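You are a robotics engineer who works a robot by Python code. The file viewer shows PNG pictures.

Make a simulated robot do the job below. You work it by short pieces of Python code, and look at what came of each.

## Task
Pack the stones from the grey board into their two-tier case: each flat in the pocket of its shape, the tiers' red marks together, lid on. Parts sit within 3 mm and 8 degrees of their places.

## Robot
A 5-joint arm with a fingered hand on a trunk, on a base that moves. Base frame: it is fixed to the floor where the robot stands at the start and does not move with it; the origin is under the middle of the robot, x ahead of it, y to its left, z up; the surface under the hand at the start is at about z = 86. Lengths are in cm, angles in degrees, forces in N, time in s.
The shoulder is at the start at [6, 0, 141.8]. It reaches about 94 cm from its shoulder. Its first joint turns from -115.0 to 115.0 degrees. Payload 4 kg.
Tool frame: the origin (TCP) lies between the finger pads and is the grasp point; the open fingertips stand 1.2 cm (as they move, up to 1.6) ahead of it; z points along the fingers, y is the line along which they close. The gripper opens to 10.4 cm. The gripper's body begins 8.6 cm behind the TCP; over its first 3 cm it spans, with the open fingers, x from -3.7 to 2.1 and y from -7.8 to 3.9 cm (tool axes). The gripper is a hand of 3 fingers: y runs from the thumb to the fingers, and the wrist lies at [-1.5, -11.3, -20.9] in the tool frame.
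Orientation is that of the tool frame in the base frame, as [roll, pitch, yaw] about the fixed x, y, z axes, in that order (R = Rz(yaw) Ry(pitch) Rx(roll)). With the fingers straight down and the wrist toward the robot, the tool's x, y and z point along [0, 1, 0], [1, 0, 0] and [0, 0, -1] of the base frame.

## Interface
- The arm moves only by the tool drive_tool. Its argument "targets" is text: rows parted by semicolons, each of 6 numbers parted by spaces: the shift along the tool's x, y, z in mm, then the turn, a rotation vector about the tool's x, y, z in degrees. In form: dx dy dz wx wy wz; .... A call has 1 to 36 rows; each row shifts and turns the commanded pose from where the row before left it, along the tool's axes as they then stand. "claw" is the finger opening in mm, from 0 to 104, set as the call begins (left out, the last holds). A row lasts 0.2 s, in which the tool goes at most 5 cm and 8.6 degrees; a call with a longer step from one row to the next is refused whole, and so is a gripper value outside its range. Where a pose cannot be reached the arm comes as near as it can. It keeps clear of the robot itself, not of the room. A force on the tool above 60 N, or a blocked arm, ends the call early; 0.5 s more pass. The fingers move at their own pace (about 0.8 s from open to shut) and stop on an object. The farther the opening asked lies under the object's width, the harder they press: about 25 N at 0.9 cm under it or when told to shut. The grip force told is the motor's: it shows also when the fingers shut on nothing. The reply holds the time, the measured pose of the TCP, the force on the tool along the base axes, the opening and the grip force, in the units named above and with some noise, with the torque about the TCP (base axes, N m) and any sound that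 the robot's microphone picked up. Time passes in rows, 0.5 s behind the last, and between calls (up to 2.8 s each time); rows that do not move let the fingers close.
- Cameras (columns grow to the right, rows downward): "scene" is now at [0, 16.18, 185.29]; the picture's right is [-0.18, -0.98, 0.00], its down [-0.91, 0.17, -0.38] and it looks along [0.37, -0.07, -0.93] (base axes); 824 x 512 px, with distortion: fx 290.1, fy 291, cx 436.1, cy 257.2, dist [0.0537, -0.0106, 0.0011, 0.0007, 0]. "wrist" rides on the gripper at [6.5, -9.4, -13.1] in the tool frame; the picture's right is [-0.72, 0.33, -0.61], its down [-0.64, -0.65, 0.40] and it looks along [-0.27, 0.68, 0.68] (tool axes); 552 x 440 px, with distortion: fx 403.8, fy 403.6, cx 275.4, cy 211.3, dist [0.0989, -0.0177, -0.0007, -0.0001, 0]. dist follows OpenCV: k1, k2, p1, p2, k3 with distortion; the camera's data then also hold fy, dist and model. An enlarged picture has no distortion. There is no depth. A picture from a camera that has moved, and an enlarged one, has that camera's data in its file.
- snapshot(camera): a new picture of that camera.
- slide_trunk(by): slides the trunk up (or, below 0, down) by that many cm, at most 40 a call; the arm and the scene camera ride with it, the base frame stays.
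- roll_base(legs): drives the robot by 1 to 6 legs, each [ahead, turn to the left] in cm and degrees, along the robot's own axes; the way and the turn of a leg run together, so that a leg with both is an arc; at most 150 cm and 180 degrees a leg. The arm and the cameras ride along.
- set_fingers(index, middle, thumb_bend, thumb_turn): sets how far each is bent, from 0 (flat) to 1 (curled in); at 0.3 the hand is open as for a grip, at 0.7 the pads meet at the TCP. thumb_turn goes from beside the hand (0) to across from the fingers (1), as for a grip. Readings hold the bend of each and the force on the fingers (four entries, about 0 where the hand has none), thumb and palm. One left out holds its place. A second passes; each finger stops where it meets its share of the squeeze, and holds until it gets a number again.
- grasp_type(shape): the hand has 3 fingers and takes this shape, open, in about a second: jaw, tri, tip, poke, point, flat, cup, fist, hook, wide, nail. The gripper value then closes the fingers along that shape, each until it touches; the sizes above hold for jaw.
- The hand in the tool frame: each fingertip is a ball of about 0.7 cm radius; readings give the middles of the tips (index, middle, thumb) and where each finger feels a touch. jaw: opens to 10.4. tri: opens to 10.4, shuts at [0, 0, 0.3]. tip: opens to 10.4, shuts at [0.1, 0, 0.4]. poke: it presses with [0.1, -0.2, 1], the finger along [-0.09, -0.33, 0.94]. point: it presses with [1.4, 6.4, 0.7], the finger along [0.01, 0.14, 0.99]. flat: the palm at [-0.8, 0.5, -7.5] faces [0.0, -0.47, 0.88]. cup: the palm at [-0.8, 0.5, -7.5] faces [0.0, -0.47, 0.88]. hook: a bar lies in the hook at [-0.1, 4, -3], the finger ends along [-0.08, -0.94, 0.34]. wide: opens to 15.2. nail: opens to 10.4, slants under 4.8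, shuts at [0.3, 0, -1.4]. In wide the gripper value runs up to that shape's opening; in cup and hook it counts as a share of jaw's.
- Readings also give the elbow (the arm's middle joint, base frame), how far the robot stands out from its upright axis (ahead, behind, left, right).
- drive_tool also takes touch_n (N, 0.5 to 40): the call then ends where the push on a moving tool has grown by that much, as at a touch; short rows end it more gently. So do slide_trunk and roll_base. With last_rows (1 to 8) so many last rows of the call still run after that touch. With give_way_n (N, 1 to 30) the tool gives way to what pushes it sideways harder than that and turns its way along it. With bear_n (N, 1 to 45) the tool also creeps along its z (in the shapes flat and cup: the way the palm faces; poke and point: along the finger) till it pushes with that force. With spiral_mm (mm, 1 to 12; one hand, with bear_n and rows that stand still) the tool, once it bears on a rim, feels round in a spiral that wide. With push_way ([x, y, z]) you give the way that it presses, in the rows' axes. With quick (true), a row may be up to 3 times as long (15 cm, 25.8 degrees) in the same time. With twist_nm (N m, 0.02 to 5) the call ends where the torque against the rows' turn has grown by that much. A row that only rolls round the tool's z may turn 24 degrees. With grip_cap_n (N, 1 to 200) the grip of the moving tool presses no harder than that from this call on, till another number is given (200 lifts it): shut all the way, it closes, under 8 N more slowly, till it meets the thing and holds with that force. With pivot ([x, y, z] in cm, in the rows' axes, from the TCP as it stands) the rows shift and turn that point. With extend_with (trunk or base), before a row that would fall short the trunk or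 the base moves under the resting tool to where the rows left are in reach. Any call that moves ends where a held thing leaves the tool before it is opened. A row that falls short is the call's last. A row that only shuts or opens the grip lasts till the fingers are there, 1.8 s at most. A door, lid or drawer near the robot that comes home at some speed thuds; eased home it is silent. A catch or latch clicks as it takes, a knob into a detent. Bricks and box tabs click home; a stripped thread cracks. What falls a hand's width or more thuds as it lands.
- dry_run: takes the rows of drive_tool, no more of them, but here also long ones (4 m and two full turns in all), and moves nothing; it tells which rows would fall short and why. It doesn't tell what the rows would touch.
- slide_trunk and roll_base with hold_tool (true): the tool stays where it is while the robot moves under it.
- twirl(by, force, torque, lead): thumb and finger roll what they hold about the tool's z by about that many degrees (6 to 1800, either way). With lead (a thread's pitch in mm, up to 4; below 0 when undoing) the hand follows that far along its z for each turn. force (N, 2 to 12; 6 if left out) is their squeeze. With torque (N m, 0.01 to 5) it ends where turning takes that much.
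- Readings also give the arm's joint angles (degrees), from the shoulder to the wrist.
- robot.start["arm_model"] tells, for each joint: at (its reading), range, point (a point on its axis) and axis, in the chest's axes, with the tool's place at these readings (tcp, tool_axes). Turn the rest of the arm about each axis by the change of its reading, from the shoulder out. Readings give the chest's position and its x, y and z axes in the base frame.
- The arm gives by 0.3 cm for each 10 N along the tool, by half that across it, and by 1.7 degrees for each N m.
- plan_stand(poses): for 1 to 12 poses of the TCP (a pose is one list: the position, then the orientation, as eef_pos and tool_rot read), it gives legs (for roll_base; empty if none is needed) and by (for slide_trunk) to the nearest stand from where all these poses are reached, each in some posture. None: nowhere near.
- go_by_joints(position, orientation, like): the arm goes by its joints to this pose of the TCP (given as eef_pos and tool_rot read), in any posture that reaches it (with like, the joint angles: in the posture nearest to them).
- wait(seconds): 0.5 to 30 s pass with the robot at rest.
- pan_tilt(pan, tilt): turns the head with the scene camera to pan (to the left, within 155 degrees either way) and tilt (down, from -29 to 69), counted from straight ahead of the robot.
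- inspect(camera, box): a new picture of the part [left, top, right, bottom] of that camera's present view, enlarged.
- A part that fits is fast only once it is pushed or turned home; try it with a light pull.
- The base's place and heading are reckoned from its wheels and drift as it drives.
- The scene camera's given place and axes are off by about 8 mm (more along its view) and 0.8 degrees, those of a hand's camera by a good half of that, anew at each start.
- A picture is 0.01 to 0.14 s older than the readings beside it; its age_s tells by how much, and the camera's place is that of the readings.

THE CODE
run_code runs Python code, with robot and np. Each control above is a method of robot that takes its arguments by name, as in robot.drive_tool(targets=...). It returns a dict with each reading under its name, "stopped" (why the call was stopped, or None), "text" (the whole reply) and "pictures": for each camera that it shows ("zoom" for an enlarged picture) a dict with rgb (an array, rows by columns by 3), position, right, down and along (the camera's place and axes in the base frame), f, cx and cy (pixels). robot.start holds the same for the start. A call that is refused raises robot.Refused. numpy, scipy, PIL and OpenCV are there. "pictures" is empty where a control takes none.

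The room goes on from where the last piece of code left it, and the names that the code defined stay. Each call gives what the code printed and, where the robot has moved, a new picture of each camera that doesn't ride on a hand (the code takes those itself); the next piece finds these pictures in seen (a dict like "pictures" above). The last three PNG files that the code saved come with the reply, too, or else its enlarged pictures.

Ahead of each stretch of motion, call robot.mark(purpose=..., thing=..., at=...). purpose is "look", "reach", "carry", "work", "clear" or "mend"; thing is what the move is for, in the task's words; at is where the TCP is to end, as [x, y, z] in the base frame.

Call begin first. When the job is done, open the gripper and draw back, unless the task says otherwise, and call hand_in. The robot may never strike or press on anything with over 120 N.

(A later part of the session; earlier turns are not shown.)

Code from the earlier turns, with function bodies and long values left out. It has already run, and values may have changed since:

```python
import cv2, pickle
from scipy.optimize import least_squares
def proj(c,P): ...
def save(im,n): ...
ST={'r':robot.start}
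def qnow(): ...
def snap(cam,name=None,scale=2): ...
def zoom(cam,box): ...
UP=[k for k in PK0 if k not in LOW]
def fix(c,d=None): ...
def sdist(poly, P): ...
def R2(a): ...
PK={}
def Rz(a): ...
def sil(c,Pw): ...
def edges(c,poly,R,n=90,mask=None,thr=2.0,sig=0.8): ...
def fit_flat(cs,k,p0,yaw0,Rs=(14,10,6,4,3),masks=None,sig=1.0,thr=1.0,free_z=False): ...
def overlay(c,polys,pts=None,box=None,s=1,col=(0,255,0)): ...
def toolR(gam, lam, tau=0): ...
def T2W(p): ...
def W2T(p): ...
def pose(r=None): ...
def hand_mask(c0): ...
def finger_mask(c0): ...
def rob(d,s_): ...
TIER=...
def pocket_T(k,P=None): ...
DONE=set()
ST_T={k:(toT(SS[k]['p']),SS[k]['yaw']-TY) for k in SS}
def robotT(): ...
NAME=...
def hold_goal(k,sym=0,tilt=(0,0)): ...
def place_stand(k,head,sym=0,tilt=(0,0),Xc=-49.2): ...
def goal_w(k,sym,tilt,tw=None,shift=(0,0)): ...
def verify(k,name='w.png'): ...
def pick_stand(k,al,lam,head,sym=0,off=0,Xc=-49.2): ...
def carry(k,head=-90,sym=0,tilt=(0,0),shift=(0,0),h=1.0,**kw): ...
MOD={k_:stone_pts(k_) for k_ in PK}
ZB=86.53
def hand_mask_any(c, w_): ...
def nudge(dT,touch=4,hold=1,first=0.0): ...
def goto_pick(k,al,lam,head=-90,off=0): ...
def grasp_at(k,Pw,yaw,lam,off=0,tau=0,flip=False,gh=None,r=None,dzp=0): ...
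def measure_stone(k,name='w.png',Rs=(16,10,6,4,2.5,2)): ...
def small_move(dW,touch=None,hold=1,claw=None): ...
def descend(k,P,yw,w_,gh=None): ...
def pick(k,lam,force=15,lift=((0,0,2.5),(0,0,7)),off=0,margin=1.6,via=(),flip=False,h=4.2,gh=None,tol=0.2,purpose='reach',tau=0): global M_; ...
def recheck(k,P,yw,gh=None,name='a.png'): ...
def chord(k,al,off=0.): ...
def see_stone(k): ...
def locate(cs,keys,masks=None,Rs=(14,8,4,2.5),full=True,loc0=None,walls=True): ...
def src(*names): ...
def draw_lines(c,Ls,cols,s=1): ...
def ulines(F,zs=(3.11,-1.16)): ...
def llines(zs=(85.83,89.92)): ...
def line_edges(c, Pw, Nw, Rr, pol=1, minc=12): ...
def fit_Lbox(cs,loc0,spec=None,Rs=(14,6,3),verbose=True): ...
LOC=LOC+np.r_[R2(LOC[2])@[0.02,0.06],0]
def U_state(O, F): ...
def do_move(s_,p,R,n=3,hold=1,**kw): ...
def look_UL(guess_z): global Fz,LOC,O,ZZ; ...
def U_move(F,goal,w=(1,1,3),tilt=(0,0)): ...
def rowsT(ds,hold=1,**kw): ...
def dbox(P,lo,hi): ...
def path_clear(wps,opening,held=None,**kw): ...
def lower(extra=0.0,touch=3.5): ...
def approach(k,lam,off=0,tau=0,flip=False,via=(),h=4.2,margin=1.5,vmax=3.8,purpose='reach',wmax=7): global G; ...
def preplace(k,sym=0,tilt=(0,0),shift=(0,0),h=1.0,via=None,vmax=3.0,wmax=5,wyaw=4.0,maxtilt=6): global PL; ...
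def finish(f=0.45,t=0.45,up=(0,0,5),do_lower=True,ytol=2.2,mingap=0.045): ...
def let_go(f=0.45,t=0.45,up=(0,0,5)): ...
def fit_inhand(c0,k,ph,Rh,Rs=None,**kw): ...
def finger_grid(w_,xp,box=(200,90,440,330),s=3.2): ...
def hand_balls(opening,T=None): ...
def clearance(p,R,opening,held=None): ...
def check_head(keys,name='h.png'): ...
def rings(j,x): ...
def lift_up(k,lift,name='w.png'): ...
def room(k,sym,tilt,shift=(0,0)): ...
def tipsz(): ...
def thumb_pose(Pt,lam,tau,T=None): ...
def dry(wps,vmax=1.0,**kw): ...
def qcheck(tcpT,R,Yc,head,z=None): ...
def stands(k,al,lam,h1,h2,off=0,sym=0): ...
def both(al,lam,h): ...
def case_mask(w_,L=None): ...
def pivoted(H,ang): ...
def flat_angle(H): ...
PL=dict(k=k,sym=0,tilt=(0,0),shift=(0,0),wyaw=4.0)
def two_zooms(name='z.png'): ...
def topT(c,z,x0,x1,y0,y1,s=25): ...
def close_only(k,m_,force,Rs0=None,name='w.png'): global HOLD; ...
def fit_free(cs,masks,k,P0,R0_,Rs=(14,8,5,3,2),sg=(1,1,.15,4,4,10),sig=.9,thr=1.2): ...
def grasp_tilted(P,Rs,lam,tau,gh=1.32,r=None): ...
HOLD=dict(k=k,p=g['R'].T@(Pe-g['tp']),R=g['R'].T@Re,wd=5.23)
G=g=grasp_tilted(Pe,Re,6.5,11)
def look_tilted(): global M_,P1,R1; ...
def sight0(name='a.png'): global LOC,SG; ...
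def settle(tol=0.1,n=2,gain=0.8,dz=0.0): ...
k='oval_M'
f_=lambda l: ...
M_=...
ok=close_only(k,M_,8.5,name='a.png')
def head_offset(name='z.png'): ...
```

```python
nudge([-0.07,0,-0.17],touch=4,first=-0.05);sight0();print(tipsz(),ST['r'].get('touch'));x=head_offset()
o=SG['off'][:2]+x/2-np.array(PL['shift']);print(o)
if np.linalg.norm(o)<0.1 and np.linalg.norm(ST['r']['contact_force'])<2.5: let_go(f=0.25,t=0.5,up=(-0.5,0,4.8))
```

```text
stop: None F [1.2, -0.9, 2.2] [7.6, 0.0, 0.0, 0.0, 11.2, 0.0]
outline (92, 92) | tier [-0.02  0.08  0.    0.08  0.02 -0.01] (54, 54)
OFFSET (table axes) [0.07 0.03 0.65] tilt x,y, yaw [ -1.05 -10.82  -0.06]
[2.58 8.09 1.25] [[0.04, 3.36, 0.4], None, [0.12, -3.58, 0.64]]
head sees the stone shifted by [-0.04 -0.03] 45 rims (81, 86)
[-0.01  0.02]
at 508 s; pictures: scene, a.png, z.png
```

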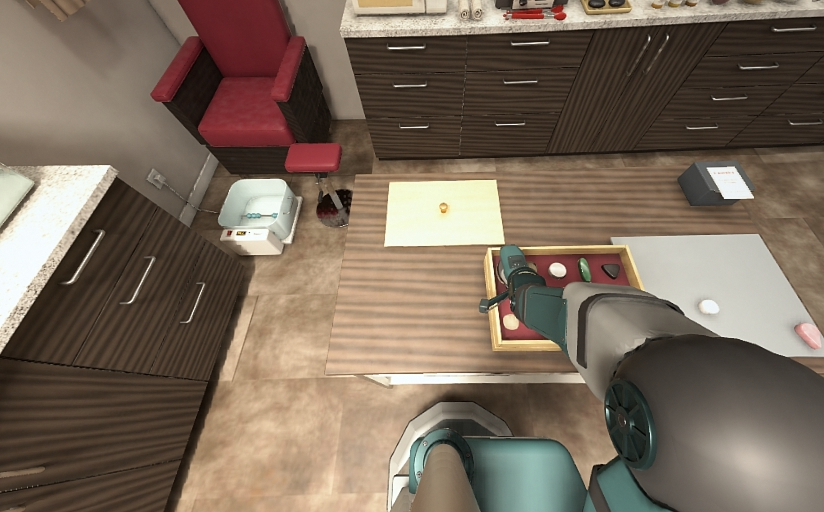

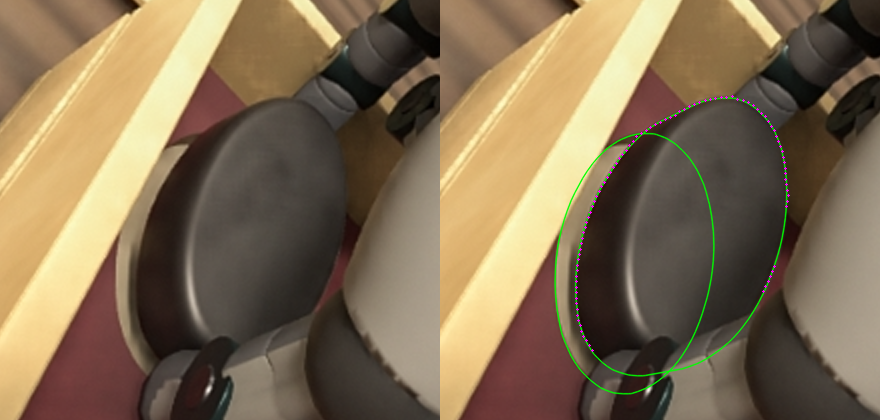

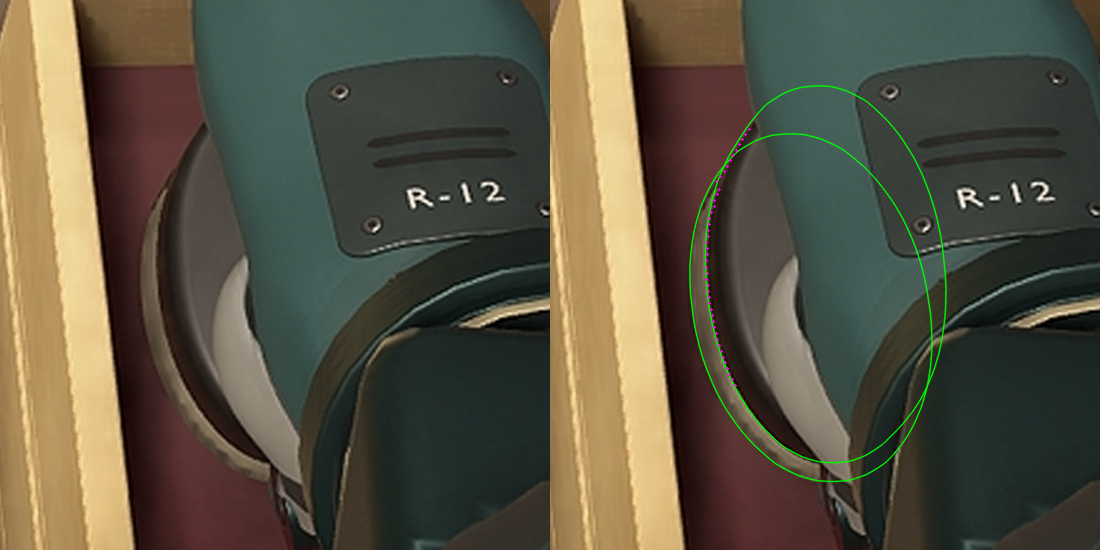

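```python
T=np.array(ST['r']['fingertips']);yf=T[0,1]+0.25;yt=-T[2,1]+0.5;claw=int(round((yf+yt-1.45)*10));side=(yf-yt)/2+0.1;print(T[:,1],claw,side)
p,R=pose();robot.mark(purpose='clear',thing=NAME[k],at=[float(v) for v in p+[0,0,5]])
r=rowsT([[side/2,0,.1],[side/2,0,.1],[0,0,0],[0,0,0],[-.1,0,1.0],[-.2,0,1.8],[-.2,0,1.5],[0,0,.7]],hold=0,claw=claw);print(r['stopped'],r['contact_force'],r['gripper_width'])
x=verify(k)
```

```text
[ 3.7  -0.21 -3.83] 68 -0.08999999999999994
None [-0.7, -0.3, 0.1] 6.93
seat oval_M dxyz [ 0.01 -0.01  0.04] yaw,tilt [ 2.07  0.15 -0.33] (78, 81) [(array([ 0.12, -0.02, -0.32,  0.05]), (79, 85))]
at 510 s; pictures: scene, w.png
```

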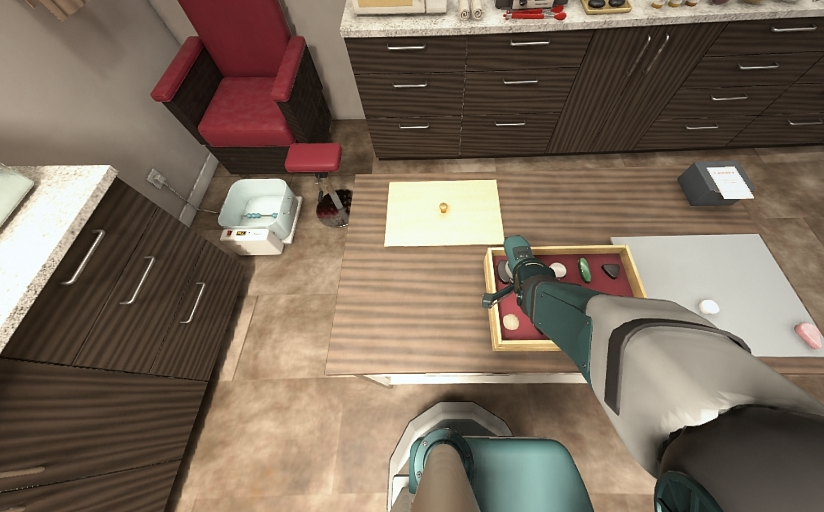

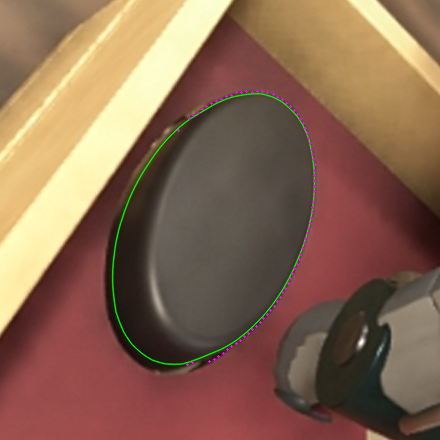

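```python
DONE.add(k);k='sq_S'
goto_pick(k,0,-2);see_stone(k);check_head(['oval_M'])
f_=lambda l:grasp_at(k,T2W(ST_T[k][0]),ST_T[k][1]+LOC[2],l)['al'];lam=float(least_squares(lambda x:f_(x[0]),[-2],diff_step=.01).x[0]);print(lam)
ok=pick(k,lam,force=9,lift=((0,0,2.5),(-3,0,9.7)),gh=1.3,tol=0.15);print(ok,HOLD['p'])
```

```text
stand -35.4 [  4.  36. -41.  53.]
legs [[60.2, 0.6]]
base [-49.25 -34.22 -89.59] None [] grip 6.93
relocate [-0.39  2.07  0.44] (396, 442) [-0.01 -0.   -0.13]
robot [-49.32 -35.94 -90.03]
head view sq_S [-0.02  0.04  0.  ] 0.0 86
seat oval_M dxyz [-0.    0.    0.04] yaw,tilt [ 1.85  2.43 -1.36] (67, 75) [(array([-0.04,  0.  , -0.09,  0.02]), (147, 170))]
-2.390267071325758
at grasp: clear (12.24, 'near', 12) e 0.00
path 0 ((14.9, 'near', 12), np.float64(0.0), np.float64(129.2))
al 0 (0, 0) wd 3.5 [-94.36  38.06   0.   127.63   0.   -22.76   3.97] F [-0.2, -0.3, 0.5] 5.01
stone [ 55.61 -18.07  86.2 ] moved [ 0.28 -0.04 -0.33] yaw 5.8 d -0.6 inliers 67 68
second look [ 0.08 -0.06  0.  ] 0.2 47 56 al 0.2 to go: across -0.05 along -0.04 up -0.16
second look [ 0.04 -0.03  0.  ] 0.2 51 58 al 0.0 to go: across -0.06 along 0.03 up -0.14
closed 4.68 [4.5, 0.0, 0.0, 0.1, 3.8, 0.0] [[0.32, 3.44, 1.23], None, [0.18, -3.61, 1.3]] F [0.2, 1.5, 8.6]
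shift on closing [ 0.04 -0.02  0.06  0.14 -0.08  0.53] (85, 88)
lift path ((12.79, 'near', 12), np.float64(0.0), np.float64(134.9))
shift on lifting [-0.17  0.24 -0.01 -0.04 -0.56  1.57] (26, 37) 1.08 [0.0, 0.0, 0.0, 0.0, 0.0, 0.0]
True [0.05 0.12 1.74]
at 520 s; pictures: scene, h.png, a.png, w.png
```

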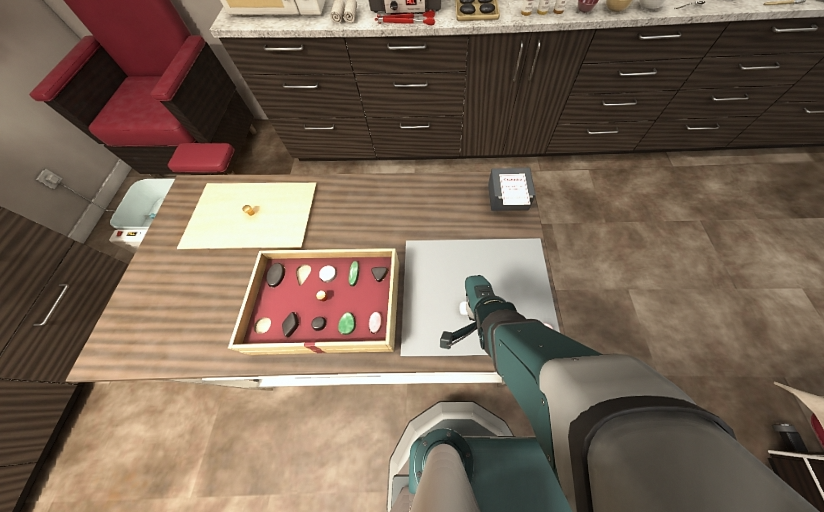

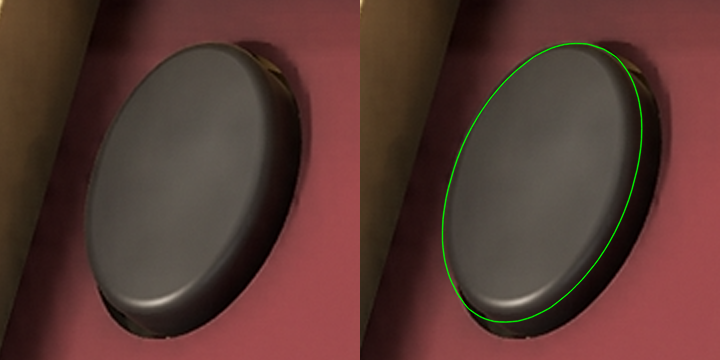

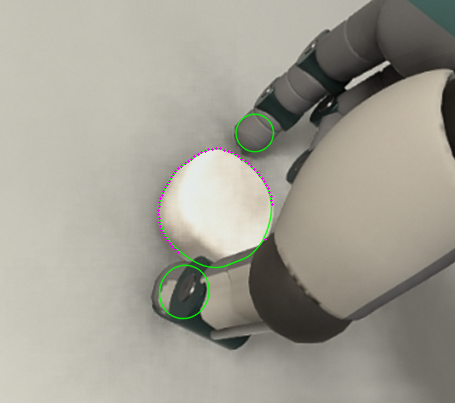

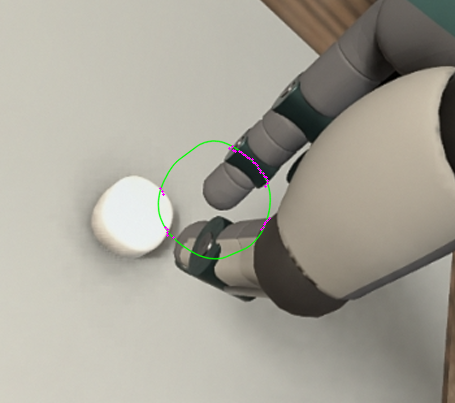

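```python
def fit_stone(w_,k,P0,y0,Rs,starts=((0,0,0),)):
    c=fix(w_);m=hand_mask(w_)|finger_mask(w_)
    o=max([fit_flat([c],k,P0+np.array(d),y0,Rs=Rs,masks=[m],sig=0.7,thr=1.5,free_z=False) for d in starts],key=lambda o:o[1])
    return np.array([*o[0][:2],P0[2]]),o[0][2],o,c
w_=snap('wrist');P,yw,o,c=fit_stone(w_,k,T2W(ST_T[k][0]),ST_T[k][1]+LOC[2],(16,10,6,4,2.5,2),([0,0,0],[.5,0,0],[-.5,0,0],[0,.5,0],[0,-.5,0]));print(W2T(P)-ST_T[k][0],yw-LOC[2],o[1],len(o[3][0]))
save(overlay(c,o[2],o[3][0],s=2.5,box=(130,230,270,360)),'a.png')
if np.linalg.norm(W2T(P)-ST_T[k][0])<0.7:
    r=approach(k,lam,purpose='mend')
    P,yw,w_=measure_stone(k,name='a.png');M_=descend(k,P,yw,w_,1.3)
    if M_: print(ST['r']['finger forces'],ST['r']['contact_force'],'tips over board',(M_['p']+np.array(ST['r']['fingertips'])@M_['R'].T)[:,2]-ZB)
```

```text
[ 0.21 -0.12  0.  ] 2.827950232605394 77 90
at grasp: clear (12.25, 'near', 12) e 0.00
path 0 ((14.91, 'near', 12), np.float64(0.0), np.float64(134.0))
al 0 (0, 0) wd 3.5 [-94.4   38.05   0.   127.63   0.   -22.75   3.97] F [0.1, 0.0, 0.6] 4.91
stone [ 55.57 -18.01  86.53] moved [0.24 0.03 0.  ] yaw 6.5 d 0.1 inliers 63 64
second look [0.06 0.05 0.  ] 0.0 66 67 al -0.3 to go: across -0.10 along 0.15 up -0.23
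[0.0, 0.0, 0.0, 0.0, 0.0, 0.0] [1.4, 1.1, -0.1] tips over board [1.42 6.5  1.65]
at 523 s; pictures: scene, a.png
```

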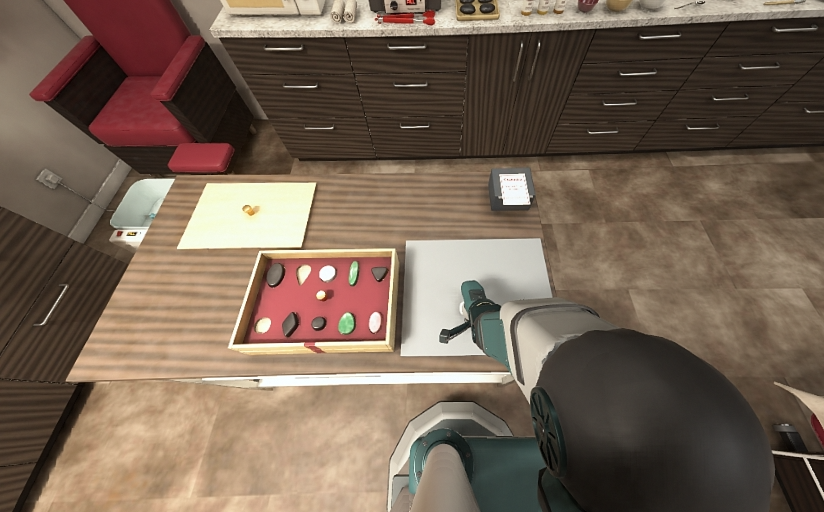

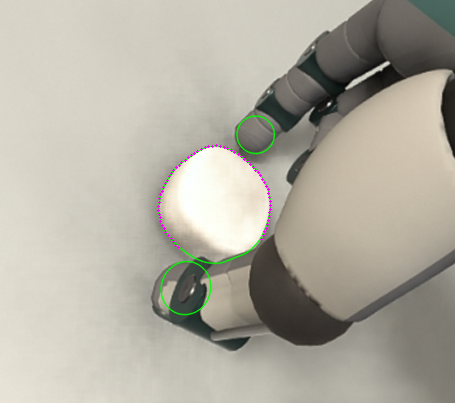

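```python
r=small_move(M_['er']*[.8,.8,.8]);print(r['finger forces'],r['contact_force']);M_=recheck(k,M_['P'],M_['yw'],1.3)
if max(r['finger forces'])<1.5:
    ok=close_only(k,M_,9,name='a.png');print(ok)
    if ok and ST['r']['gripper_width']<G['wd']+0.2: lift_up(k,((0,0,2.5),(-3,0,9.7)));print(HOLD['p'],ST['r']['fingertips'])
```

```text
[0.0, 0.0, 0.1, 0.0, 0.0, 0.0] [-0.4, -1.0, 0.0]
second look [-0.05  0.01  0.  ] -0.5 65 66 al 0.2 to go: across 0.06 along 0.11 up -0.05
closed 2.77 [9.1, 0.0, 0.0, 0.1, 9.0, 0.0] [[0.07, 1.69, 0.35], None, [0.04, -1.9, 0.34]] [[0.07, 2.04, 0.42], [-0.9, -0.34, -5.26], [-0.04, -2.44, 0.35]] F [0.9, -1.3, 0.5]
shift on closing [ 0.01  0.05  0.04 -0.01 -0.02  2.03] (95, 98)
True
lift path ((12.87, 'near', 12), np.float64(0.0), np.float64(135.1))
shift on lifting [ 0.03 -0.06  0.04  0.17 -0.01 -1.15] (88, 88) 2.79 [8.8, 0.0, 0.1, 0.0, 8.9, 0.0]
[ 0.   -0.04  1.62] [[-0.03, 2.03, 0.42], [-0.71, -0.22, -5.77], [-0.05, -2.51, 0.28]]
at 527 s; pictures: scene, a.png, w.png
```

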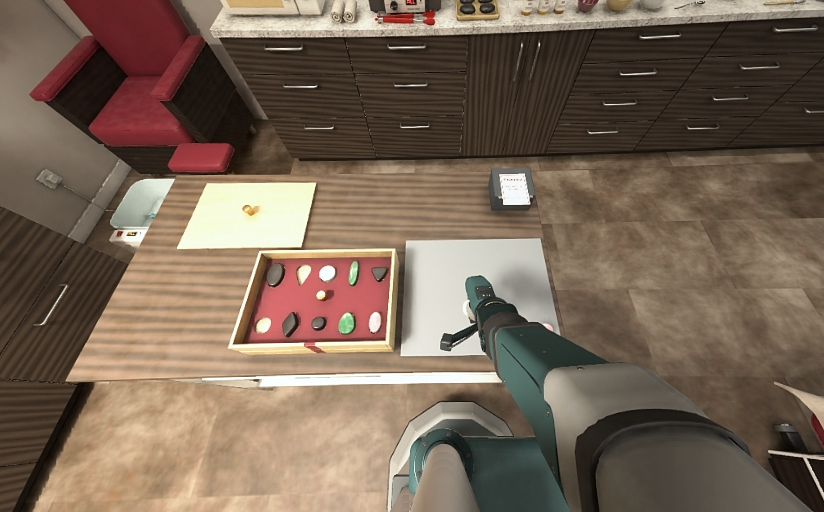

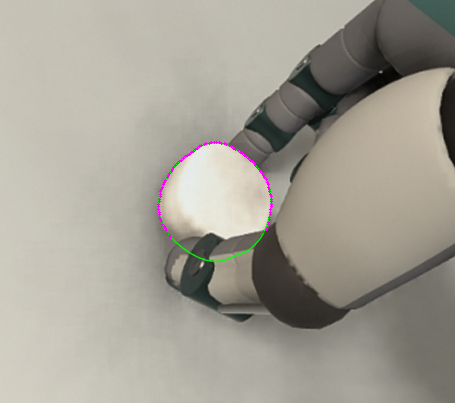

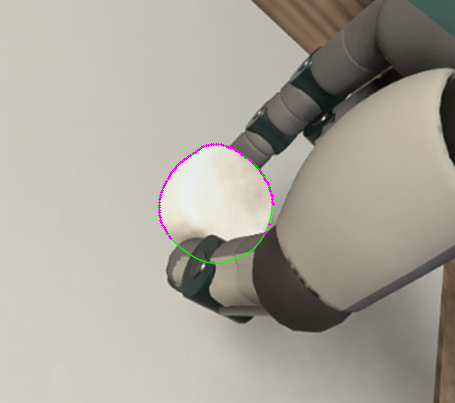

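```python
print(room(k,0,(0,0)))
carry(k,-90,0,(0,0));print([l for l in ST['r']['text'].split('\n') if 'reach' in l])
```

```text
((0.76, 'near', 6), 'low end -0.19', 'centre -0.19')
stand 15.9 [ 2. 32. 10. 53.]
legs [[-51.8, 0.0]]
base [-48.84  17.13 -89.81] None [] grip 2.79
relocate [ 0.48 -0.38  0.51] (289, 371) [ 0.17 -0.12 -0.05]
robot [-49.13  17.99 -90.32]
plan q [-90.35  23.98   0.   138.48   0.   -19.07   0.84] orientation error [-1.84 -0.17 -0.08] e 0.00
path 2 ((1.18, 'near', 6), np.float64(0.0), np.float64(138.6))
F [0.6, 0.0, 0.5] 2.79 [8.9, 0.0, 0.1, 0.1, 8.8, 0.0]
in hand [-0.04 -0.06  0.08  0.4  -1.78 -1.13 -0.02 -0.01 -0.01] (86, 88) head 38/38 rims (80, 91) | tier [ 0.22 -0.23 -0.04  0.13  0.07 -0.04] (71, 88)
OFFSET (table axes) [-0.3   0.04  1.05] tilt x,y, yaw [-3.73 -0.32 -1.01]
[]
at 532 s; pictures: scene, w.png
```

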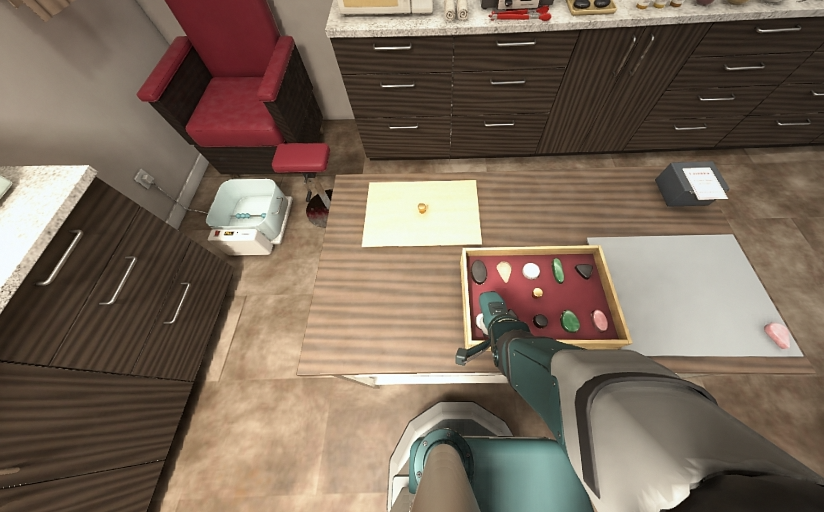

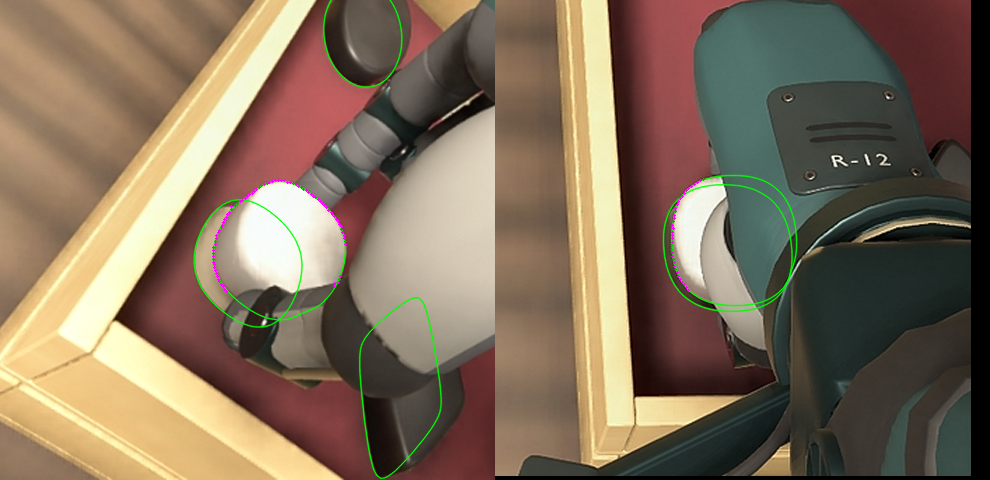

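```python
PL['wyaw']=0.8
lower();print(ST['r'].get('touch'));sight0();x=head_offset();SG['bias']=SG['bias']+Rz(LOC[2])@np.r_[x/2,0];SG['off']=SG['off']+np.r_[x/2,0]
if settle() and abs(SG['er'][2])<5: let_go(f=0.45,t=0.4,up=(0,0,5))
```

```text
move [ 0.32 -0.04 -1.15] to depth 0.09 er [-2.59 -0.28 -2.65] clear (0.91, 'near', 6)
stop: None F [-0.6, -0.3, 0.5] [10.8, 0.0, 0.1, 0.1, 9.0, 0.1]
[[-0.01, 1.72, 0.66], None, [-0.02, -1.89, 0.3]]
outline (77, 87) | tier [ 0.05  0.01 -0.08  0.03  0.05 -0.01] (80, 82)
OFFSET (table axes) [ 0.02 -0.01 -0.11] tilt x,y, yaw [-2.82 -0.33 -2.23]
head sees the stone shifted by [-0.07  0.  ] 54 rims (43, 51)
  off [-0.02 -0.01] yaw -2.2 tips [1.08 7.19 1.17]
tips [ 2.12 -0.22 -2.51] open to 40 side -0.03
F [0.9, -0.2, -0.1] 4.1 [0.0, 0.0, 0.1, 0.1, 0.1, 0.0]
seat sq_S dxyz [-0.02  0.01  0.03] yaw,tilt [-0.29 -0.04 -0.19] (55, 55) [(array([-0.1 ,  0.03,  0.06,  0.09]), (136, 151))]
DONE 17
at 536 s; pictures: scene, a.png, z.png, w.png
```

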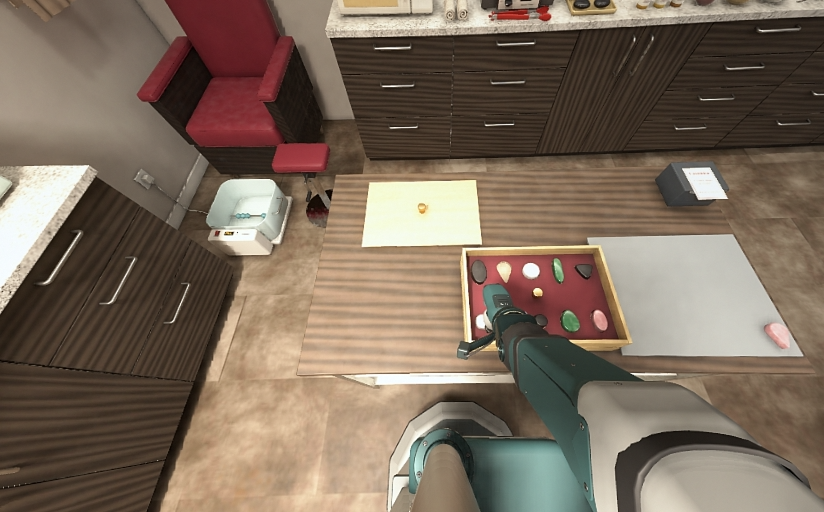

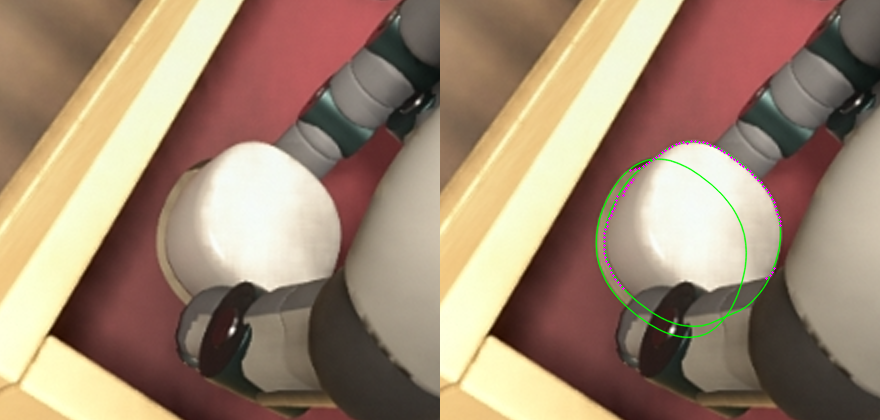

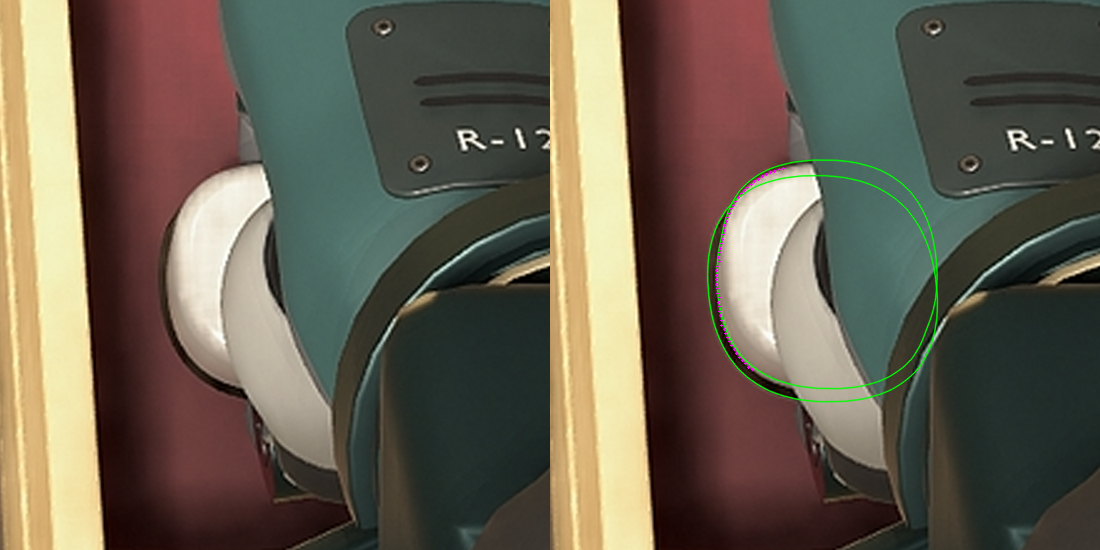

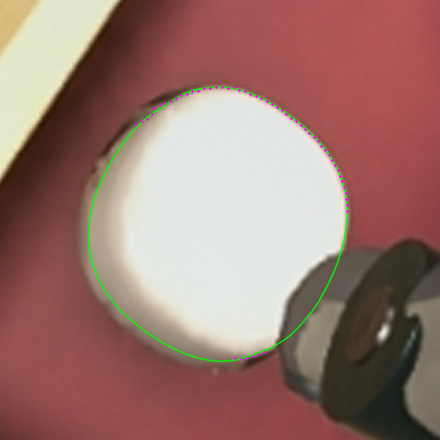

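```python
k='drop';o=[]
for al in range(-80,-55,2):
    for off in np.arange(0,0.9,.1):
        (pf,df),(pt,dt)=chord(k,al,off);o.append((round(max(abs(df),abs(dt))+3*off,1),al,round(off,1),round(df),round(dt)))
print(sorted(o)[:8])
al,off=sorted(o)[0][1:3]
for lam in (-18,-22,-26,-30): stands(k,al,lam,-90,-90,off=off)
```

```text
[(np.float64(2.4), -74, np.float64(0.7), 0, 0), (np.float64(2.7), -76, np.float64(0.7), 0, 1), (np.float64(2.8), -72, np.float64(0.7), 0, -1), (np.float64(3.1), -78, np.float64(0.7), 0, 1), (np.float64(3.6), -70, np.float64(0.6), -2, -2), (np.float64(3.7), -72, np.float64(0.6), -2, 0), (np.float64(3.8), -80, np.float64(0.7), 0, 2), (np.float64(3.8), -74, np.float64(0.6), -2, 1)]
-74 -18 dev 0 0 pick Y-0.0 psi-53 d51 (array([-37.,  53.,  95.,  -9.,  28.]), np.float64(0.0)) place Y80.2 psi-52 d75 (array([-38.,  88.,  12.,  39.,  28.]), np.float64(5.17))
-74 -22 dev 0 0 pick Y-7.5 psi-49 d45 (array([-41.,  48., 109., -19.,  34.]), np.float64(0.0)) place Y70.4 psi-48 d67 (array([-42.,  73.,  44.,  20.,  34.]), np.float64(0.0))
-74 -26 dev 0 0 pick Y-13.2 psi-45 d40 (array([-45.,  45., 119., -28.,  39.]), np.float64(0.0)) place Y62.8 psi-44 d61 (array([-46.,  61.,  70.,   5.,  39.]), np.float64(0.0))
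-74 -30 dev 0 0 pick Y-17.8 psi-42 d36 (array([-48.,  44., 126., -36.,  44.]), np.float64(0.0)) place Y56.8 psi-40 d56 (array([-50.,  55.,  84.,  -6.,  44.]), np.float64(0.0))
at 536 s; pictures: none, as the robot has not moved
```

```python
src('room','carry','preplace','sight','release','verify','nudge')
S=snap('scene');save(S['rgb'],'s.png');print(robotT(),LOC,W2T(pose()[0]),qnow())
```

```text
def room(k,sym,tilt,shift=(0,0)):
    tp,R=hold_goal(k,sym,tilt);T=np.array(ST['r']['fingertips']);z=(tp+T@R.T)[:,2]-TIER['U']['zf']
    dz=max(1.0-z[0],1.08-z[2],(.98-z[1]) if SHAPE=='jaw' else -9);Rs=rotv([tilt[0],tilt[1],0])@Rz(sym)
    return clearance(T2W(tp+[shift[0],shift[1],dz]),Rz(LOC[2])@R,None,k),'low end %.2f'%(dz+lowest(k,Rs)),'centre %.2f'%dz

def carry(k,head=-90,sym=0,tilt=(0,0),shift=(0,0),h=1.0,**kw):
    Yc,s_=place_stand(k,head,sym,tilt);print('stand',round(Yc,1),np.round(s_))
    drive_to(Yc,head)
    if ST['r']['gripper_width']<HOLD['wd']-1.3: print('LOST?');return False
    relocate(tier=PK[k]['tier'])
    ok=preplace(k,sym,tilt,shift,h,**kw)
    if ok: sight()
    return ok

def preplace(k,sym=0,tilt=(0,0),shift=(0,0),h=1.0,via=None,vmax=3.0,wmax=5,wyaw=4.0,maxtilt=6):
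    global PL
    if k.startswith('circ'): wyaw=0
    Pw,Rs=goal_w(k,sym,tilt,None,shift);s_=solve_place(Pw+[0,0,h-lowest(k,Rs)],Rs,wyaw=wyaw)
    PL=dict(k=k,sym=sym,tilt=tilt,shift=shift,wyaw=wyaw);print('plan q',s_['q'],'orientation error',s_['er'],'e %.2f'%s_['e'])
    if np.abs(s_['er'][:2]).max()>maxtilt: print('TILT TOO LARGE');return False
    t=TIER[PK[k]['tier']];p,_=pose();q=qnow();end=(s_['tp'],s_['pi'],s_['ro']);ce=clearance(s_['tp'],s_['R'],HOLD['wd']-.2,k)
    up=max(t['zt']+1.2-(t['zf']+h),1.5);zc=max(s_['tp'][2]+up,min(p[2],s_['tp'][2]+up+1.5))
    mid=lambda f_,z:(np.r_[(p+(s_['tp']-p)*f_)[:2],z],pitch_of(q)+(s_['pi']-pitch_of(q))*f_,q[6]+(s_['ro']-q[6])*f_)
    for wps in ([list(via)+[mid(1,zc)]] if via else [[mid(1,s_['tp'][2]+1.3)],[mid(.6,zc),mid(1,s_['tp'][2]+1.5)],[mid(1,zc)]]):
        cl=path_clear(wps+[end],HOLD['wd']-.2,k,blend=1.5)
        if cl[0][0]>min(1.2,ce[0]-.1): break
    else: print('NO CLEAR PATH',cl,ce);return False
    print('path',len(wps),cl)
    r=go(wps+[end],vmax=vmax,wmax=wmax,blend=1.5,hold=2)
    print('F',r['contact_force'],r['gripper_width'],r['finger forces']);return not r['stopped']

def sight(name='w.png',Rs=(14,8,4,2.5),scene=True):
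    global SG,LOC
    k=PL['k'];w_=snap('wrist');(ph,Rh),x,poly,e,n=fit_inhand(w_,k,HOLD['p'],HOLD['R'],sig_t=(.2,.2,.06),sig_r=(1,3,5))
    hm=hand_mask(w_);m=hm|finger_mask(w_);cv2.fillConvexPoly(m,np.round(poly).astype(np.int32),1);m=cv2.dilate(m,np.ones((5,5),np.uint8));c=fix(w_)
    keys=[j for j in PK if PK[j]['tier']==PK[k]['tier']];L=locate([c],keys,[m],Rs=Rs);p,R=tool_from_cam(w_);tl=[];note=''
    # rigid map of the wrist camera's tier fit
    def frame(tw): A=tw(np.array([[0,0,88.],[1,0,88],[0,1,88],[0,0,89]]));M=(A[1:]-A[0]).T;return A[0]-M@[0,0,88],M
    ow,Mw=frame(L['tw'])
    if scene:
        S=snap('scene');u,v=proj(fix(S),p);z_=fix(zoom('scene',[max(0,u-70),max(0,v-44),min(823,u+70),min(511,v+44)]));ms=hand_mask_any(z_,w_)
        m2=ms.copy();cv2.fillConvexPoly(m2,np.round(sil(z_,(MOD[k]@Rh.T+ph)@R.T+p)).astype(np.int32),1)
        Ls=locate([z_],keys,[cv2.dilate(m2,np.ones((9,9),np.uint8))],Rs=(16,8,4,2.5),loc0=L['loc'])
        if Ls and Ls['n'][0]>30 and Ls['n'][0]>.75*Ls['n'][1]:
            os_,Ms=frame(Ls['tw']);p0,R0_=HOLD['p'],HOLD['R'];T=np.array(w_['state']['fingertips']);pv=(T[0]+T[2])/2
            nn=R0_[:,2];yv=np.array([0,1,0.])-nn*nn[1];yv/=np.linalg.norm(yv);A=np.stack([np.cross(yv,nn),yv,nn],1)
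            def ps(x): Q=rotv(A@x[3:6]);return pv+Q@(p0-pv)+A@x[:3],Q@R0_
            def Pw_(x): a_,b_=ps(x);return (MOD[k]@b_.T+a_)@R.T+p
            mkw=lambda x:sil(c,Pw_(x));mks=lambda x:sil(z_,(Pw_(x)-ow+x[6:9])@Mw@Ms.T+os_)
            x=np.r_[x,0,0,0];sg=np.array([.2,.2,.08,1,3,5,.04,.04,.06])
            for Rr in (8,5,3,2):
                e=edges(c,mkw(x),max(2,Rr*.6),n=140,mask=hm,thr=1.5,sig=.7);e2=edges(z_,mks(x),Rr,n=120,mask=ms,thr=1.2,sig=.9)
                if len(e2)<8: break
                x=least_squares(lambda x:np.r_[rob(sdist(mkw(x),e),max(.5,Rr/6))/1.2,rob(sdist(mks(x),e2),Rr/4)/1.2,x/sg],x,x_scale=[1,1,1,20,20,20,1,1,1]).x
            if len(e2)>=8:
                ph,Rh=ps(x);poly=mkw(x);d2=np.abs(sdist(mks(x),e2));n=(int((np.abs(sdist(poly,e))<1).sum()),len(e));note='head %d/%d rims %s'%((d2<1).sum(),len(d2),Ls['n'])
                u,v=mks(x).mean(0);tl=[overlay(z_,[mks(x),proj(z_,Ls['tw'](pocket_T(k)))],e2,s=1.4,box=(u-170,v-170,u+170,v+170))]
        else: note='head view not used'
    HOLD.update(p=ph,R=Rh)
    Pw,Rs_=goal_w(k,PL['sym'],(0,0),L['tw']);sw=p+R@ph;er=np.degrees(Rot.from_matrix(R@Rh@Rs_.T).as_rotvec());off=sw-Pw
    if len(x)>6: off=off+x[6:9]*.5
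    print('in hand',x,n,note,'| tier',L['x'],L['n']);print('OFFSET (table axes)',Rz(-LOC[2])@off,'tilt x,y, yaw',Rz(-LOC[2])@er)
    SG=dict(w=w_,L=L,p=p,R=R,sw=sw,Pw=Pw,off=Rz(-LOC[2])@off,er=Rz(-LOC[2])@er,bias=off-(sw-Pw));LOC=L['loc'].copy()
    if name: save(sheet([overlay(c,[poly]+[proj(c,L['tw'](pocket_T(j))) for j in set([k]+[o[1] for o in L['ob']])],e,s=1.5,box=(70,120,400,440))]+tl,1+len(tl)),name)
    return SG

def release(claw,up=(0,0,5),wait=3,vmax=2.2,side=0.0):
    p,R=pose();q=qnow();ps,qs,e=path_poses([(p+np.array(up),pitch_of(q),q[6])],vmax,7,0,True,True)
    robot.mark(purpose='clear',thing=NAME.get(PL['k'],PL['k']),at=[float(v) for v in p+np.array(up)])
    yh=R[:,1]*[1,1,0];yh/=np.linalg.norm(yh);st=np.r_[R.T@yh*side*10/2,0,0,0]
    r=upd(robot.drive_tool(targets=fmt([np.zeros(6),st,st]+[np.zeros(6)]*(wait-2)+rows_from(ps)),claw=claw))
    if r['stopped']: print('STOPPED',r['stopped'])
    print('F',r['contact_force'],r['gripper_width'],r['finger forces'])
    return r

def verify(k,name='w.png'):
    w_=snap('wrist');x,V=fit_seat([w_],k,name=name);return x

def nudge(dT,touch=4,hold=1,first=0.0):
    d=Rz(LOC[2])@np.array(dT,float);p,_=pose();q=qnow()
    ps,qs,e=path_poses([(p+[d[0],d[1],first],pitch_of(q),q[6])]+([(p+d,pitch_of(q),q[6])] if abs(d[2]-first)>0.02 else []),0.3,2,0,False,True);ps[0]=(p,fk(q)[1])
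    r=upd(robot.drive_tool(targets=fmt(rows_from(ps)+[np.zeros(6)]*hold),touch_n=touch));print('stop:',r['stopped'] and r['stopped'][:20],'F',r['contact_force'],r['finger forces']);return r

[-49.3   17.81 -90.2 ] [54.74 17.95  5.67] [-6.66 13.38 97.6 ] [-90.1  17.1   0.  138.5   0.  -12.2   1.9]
at 536 s; pictures: s.png
```

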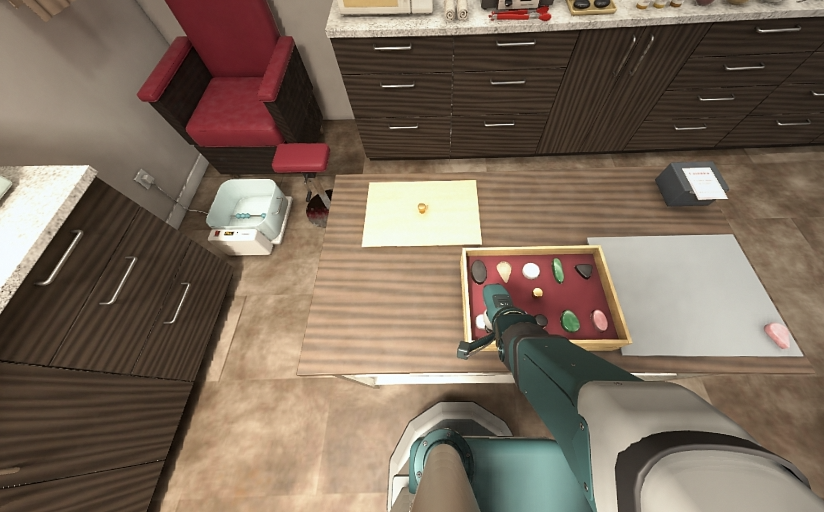

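```python
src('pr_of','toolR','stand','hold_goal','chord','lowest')
k='drop'
for al,off in ((-74,.7),(-70,.6)):
    print(al,off,chord(k,al,off))
    for lam in (-24,-26,-28,-30,-32):
        Yc,s_=pick_stand(k,al,lam,-90,off=off)
        print(lam,round(Yc,1),np.round(s_,1))
print(PK[k].keys(), PK[k]['com'])
```

```text
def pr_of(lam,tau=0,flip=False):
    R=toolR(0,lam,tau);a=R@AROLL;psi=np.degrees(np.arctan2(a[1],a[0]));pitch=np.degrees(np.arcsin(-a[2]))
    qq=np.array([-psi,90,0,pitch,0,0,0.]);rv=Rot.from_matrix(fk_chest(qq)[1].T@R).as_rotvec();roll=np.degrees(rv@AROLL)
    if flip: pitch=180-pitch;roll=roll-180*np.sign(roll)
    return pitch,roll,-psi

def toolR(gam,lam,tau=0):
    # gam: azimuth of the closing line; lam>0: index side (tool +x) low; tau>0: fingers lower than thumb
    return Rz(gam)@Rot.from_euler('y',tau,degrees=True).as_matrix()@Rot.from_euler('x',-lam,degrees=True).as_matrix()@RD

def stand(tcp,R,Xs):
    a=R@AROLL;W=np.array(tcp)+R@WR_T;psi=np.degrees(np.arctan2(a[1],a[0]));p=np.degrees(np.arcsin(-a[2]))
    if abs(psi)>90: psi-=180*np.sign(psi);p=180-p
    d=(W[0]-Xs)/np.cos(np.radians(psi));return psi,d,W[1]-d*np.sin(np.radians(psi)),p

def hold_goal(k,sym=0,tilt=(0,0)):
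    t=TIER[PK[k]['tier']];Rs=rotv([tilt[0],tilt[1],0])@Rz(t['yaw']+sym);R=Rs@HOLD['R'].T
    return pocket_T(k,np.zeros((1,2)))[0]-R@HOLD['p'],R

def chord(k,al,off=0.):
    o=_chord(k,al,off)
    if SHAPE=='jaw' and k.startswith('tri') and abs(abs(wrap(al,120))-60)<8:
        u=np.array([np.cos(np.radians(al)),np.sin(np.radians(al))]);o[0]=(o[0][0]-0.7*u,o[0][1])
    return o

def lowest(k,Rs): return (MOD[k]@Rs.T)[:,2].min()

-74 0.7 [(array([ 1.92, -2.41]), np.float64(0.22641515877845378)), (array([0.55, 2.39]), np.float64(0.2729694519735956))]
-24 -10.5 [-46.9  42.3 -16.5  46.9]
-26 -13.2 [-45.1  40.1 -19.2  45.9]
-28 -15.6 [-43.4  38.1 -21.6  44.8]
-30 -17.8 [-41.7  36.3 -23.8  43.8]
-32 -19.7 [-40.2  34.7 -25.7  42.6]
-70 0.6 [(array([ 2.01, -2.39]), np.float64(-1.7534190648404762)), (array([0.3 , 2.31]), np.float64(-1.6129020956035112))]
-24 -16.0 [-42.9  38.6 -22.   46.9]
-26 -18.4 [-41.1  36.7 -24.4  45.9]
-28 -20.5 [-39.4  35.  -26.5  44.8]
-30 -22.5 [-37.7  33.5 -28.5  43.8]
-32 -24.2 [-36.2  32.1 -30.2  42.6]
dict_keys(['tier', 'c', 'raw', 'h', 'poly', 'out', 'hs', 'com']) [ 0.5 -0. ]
at 536 s; pictures: none, as the robot has not moved
```

```python
H0=dict(HOLD)
for al,off in ((-74,.7),(-70,.6)):
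    (pf,_),(pt,_)=chord(k,al,off);mid=(pf+pt)/2;wd=np.linalg.norm(pf-pt)-1.4
    for lam in (-24,-27,-30):
        R=toolR(al,lam);tp=np.r_[mid,1.3]-R@np.array([0.03,-0.14,0.35])
        HOLD=dict(k=k,p=R.T@(-tp),R=R.T,wd=wd)
        Yc,s_=place_stand(k,-90)
        tpT,RT=hold_goal(k)
        print(al,lam,'wd %.2f'%wd,round(Yc,1),np.round(s_,1),clearance(T2W(tpT),Rz(LOC[2])@RT,wd+0.6))
HOLD=H0
print(TIER['U'])
print(np.round(pocket_T(k)[::6],1))
```

```text
-74 -24 wd 3.60 66.1 [-45.6  63.5  60.1  46.9] (2.14, 'far', 1)
-74 -27 wd 3.60 60.9 [-42.9  59.3  54.9  45.4] (2.15, 'far', 0)
-74 -30 wd 3.60 56.4 [-40.4  55.9  50.4  43.8] (2.15, 'far', 0)
-70 -24 wd 3.60 58.7 [-41.6  58.6  52.7  46.9] (1.96, 'far', 1)
-70 -27 wd 3.60 54.1 [-38.9  55.1  48.1  45.4] (2.01, 'far', 1)
-70 -30 wd 3.60 50.1 [-36.4  52.2  44.1  43.8] (2.04, 'far', 0)
{'c': array([ 0.09, -0.1 ]), 'yaw': np.float64(-0.009184762477090163), 'zf': 91.14, 'zt': 94.25, 'depth': 0.88}
[[ 9.8  6.8 91.1]
 [ 9.6  7.5 91.1]
 [ 9.4  8.  91.1]
 [ 8.9  8.4 91.1]
 [ 8.5  8.6 91.1]
 [ 7.9  8.7 91.1]
 [ 7.1  8.5 91.1]
 [ 3.8  7.  91.1]
 [ 3.7  6.9 91.1]
 [ 3.7  6.8 91.1]
 [ 3.7  6.7 91.1]
 [ 3.6  6.7 91.1]
 [ 3.8  6.5 91.1]
 [ 3.9  6.4 91.1]
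 [ 7.4  4.9 91.1]
 [ 8.1  4.8 91.1]
 [ 8.6  4.9 91.1]
 [ 9.   5.1 91.1]
 [ 9.4  5.5 91.1]
 [ 9.7  6.1 91.1]]
at 536 s; pictures: none, as the robot has not moved
```

```python
al,off,lam=-73,0.68,-29
print(chord(k,al,off))
goto_pick(k,al,lam,off=off)
Ps,ys,n=see_stone(k)
for l_ in (-25,-27,-29,-31,-33):
    g=grasp_at(k,T2W(ST_T[k][0]),ST_T[k][1]+LOC[2],l_,off=off);print(l_,round(g['al'],1),g['dev'],round(g['wd'],2),g['q'],round(g['e'],2))
```

```text
[(array([ 1.95, -2.41]), np.float64(-0.1609508306818315)), (array([0.49, 2.37]), np.float64(0.11361622512942804))]
stand -18.0 [-42.  36. -24.  44.]
legs [[35.8, 0.3]]
base [-48.99 -16.61 -89.02] None [] grip 4.1
relocate [-0.29  1.23  0.5 ] (409, 523) [0.18 0.   0.02]
robot [-48.98 -17.44 -89.52]
head view drop [0.02 0.   0.  ] 0.1 90
-25 -70.2 (0, -2) 3.6 [-47.31  43.36   0.   124.1    0.   -31.08  37.77] 0.0
-27 -72.1 (0, 0) 3.59 [-47.2   43.75   0.   124.71   0.   -33.1   40.26] 0.0
-29 -73.9 (0, 1) 3.6 [-47.11  44.2    0.   125.31   0.   -35.2   42.65] 0.0
-31 -75.5 (0, 1) 3.6 [-47.03  44.7    0.   125.89   0.   -37.39  44.96] 0.0
-33 -77.1 (0, 1) 3.6 [-46.96  45.27   0.   126.43   0.   -39.65  47.18] 0.0
at 538 s; pictures: scene, 1038_zoom.png, 1040_zoom.png
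```

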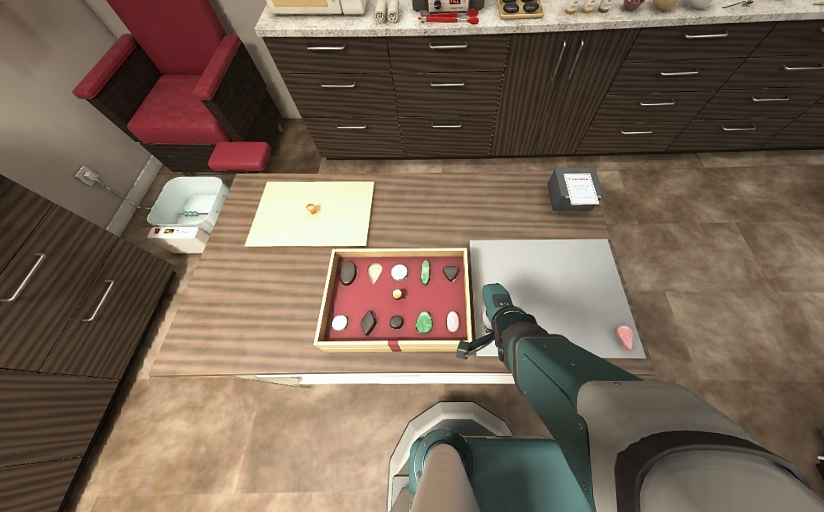

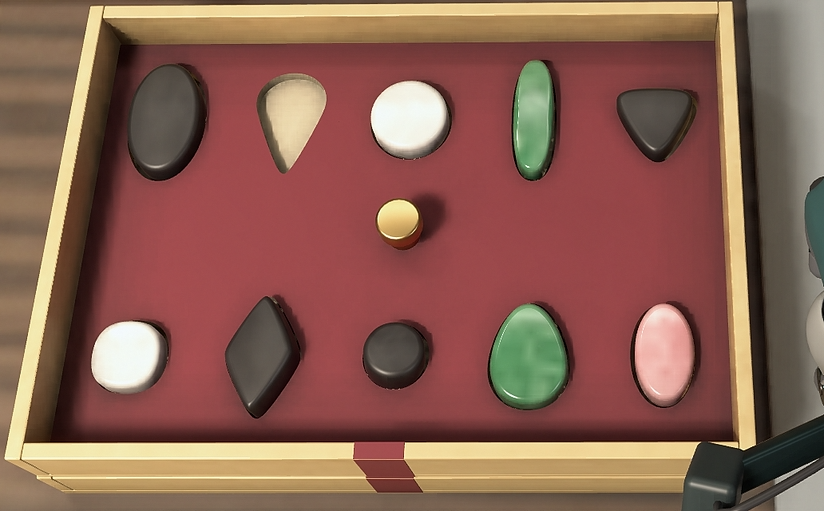

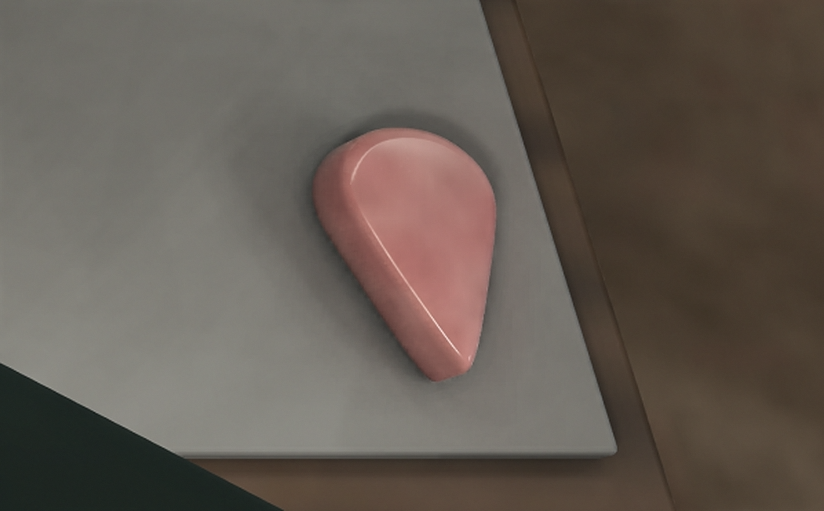

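```python
approach(k,-28,off=off,margin=1.4)
P,yw,w_=measure_stone(k)
```

```text
at grasp: clear (27.31, 'near', 12) e 0.00
path 0 ((4.09, 'right', 5), np.float64(0.0), np.float64(138.6))
al -73 (0, 0) wd 3.6 [-47.16  43.97   0.   125.02   0.   -34.14  41.46] F [-0.4, -0.5, 1.0] 4.87
stone [ 51.39 -37.07  86.53] moved [-0.03  0.28  0.  ] yaw 4.8 d -0.1 inliers 30 30
at 541 s; pictures: scene, w.png
```

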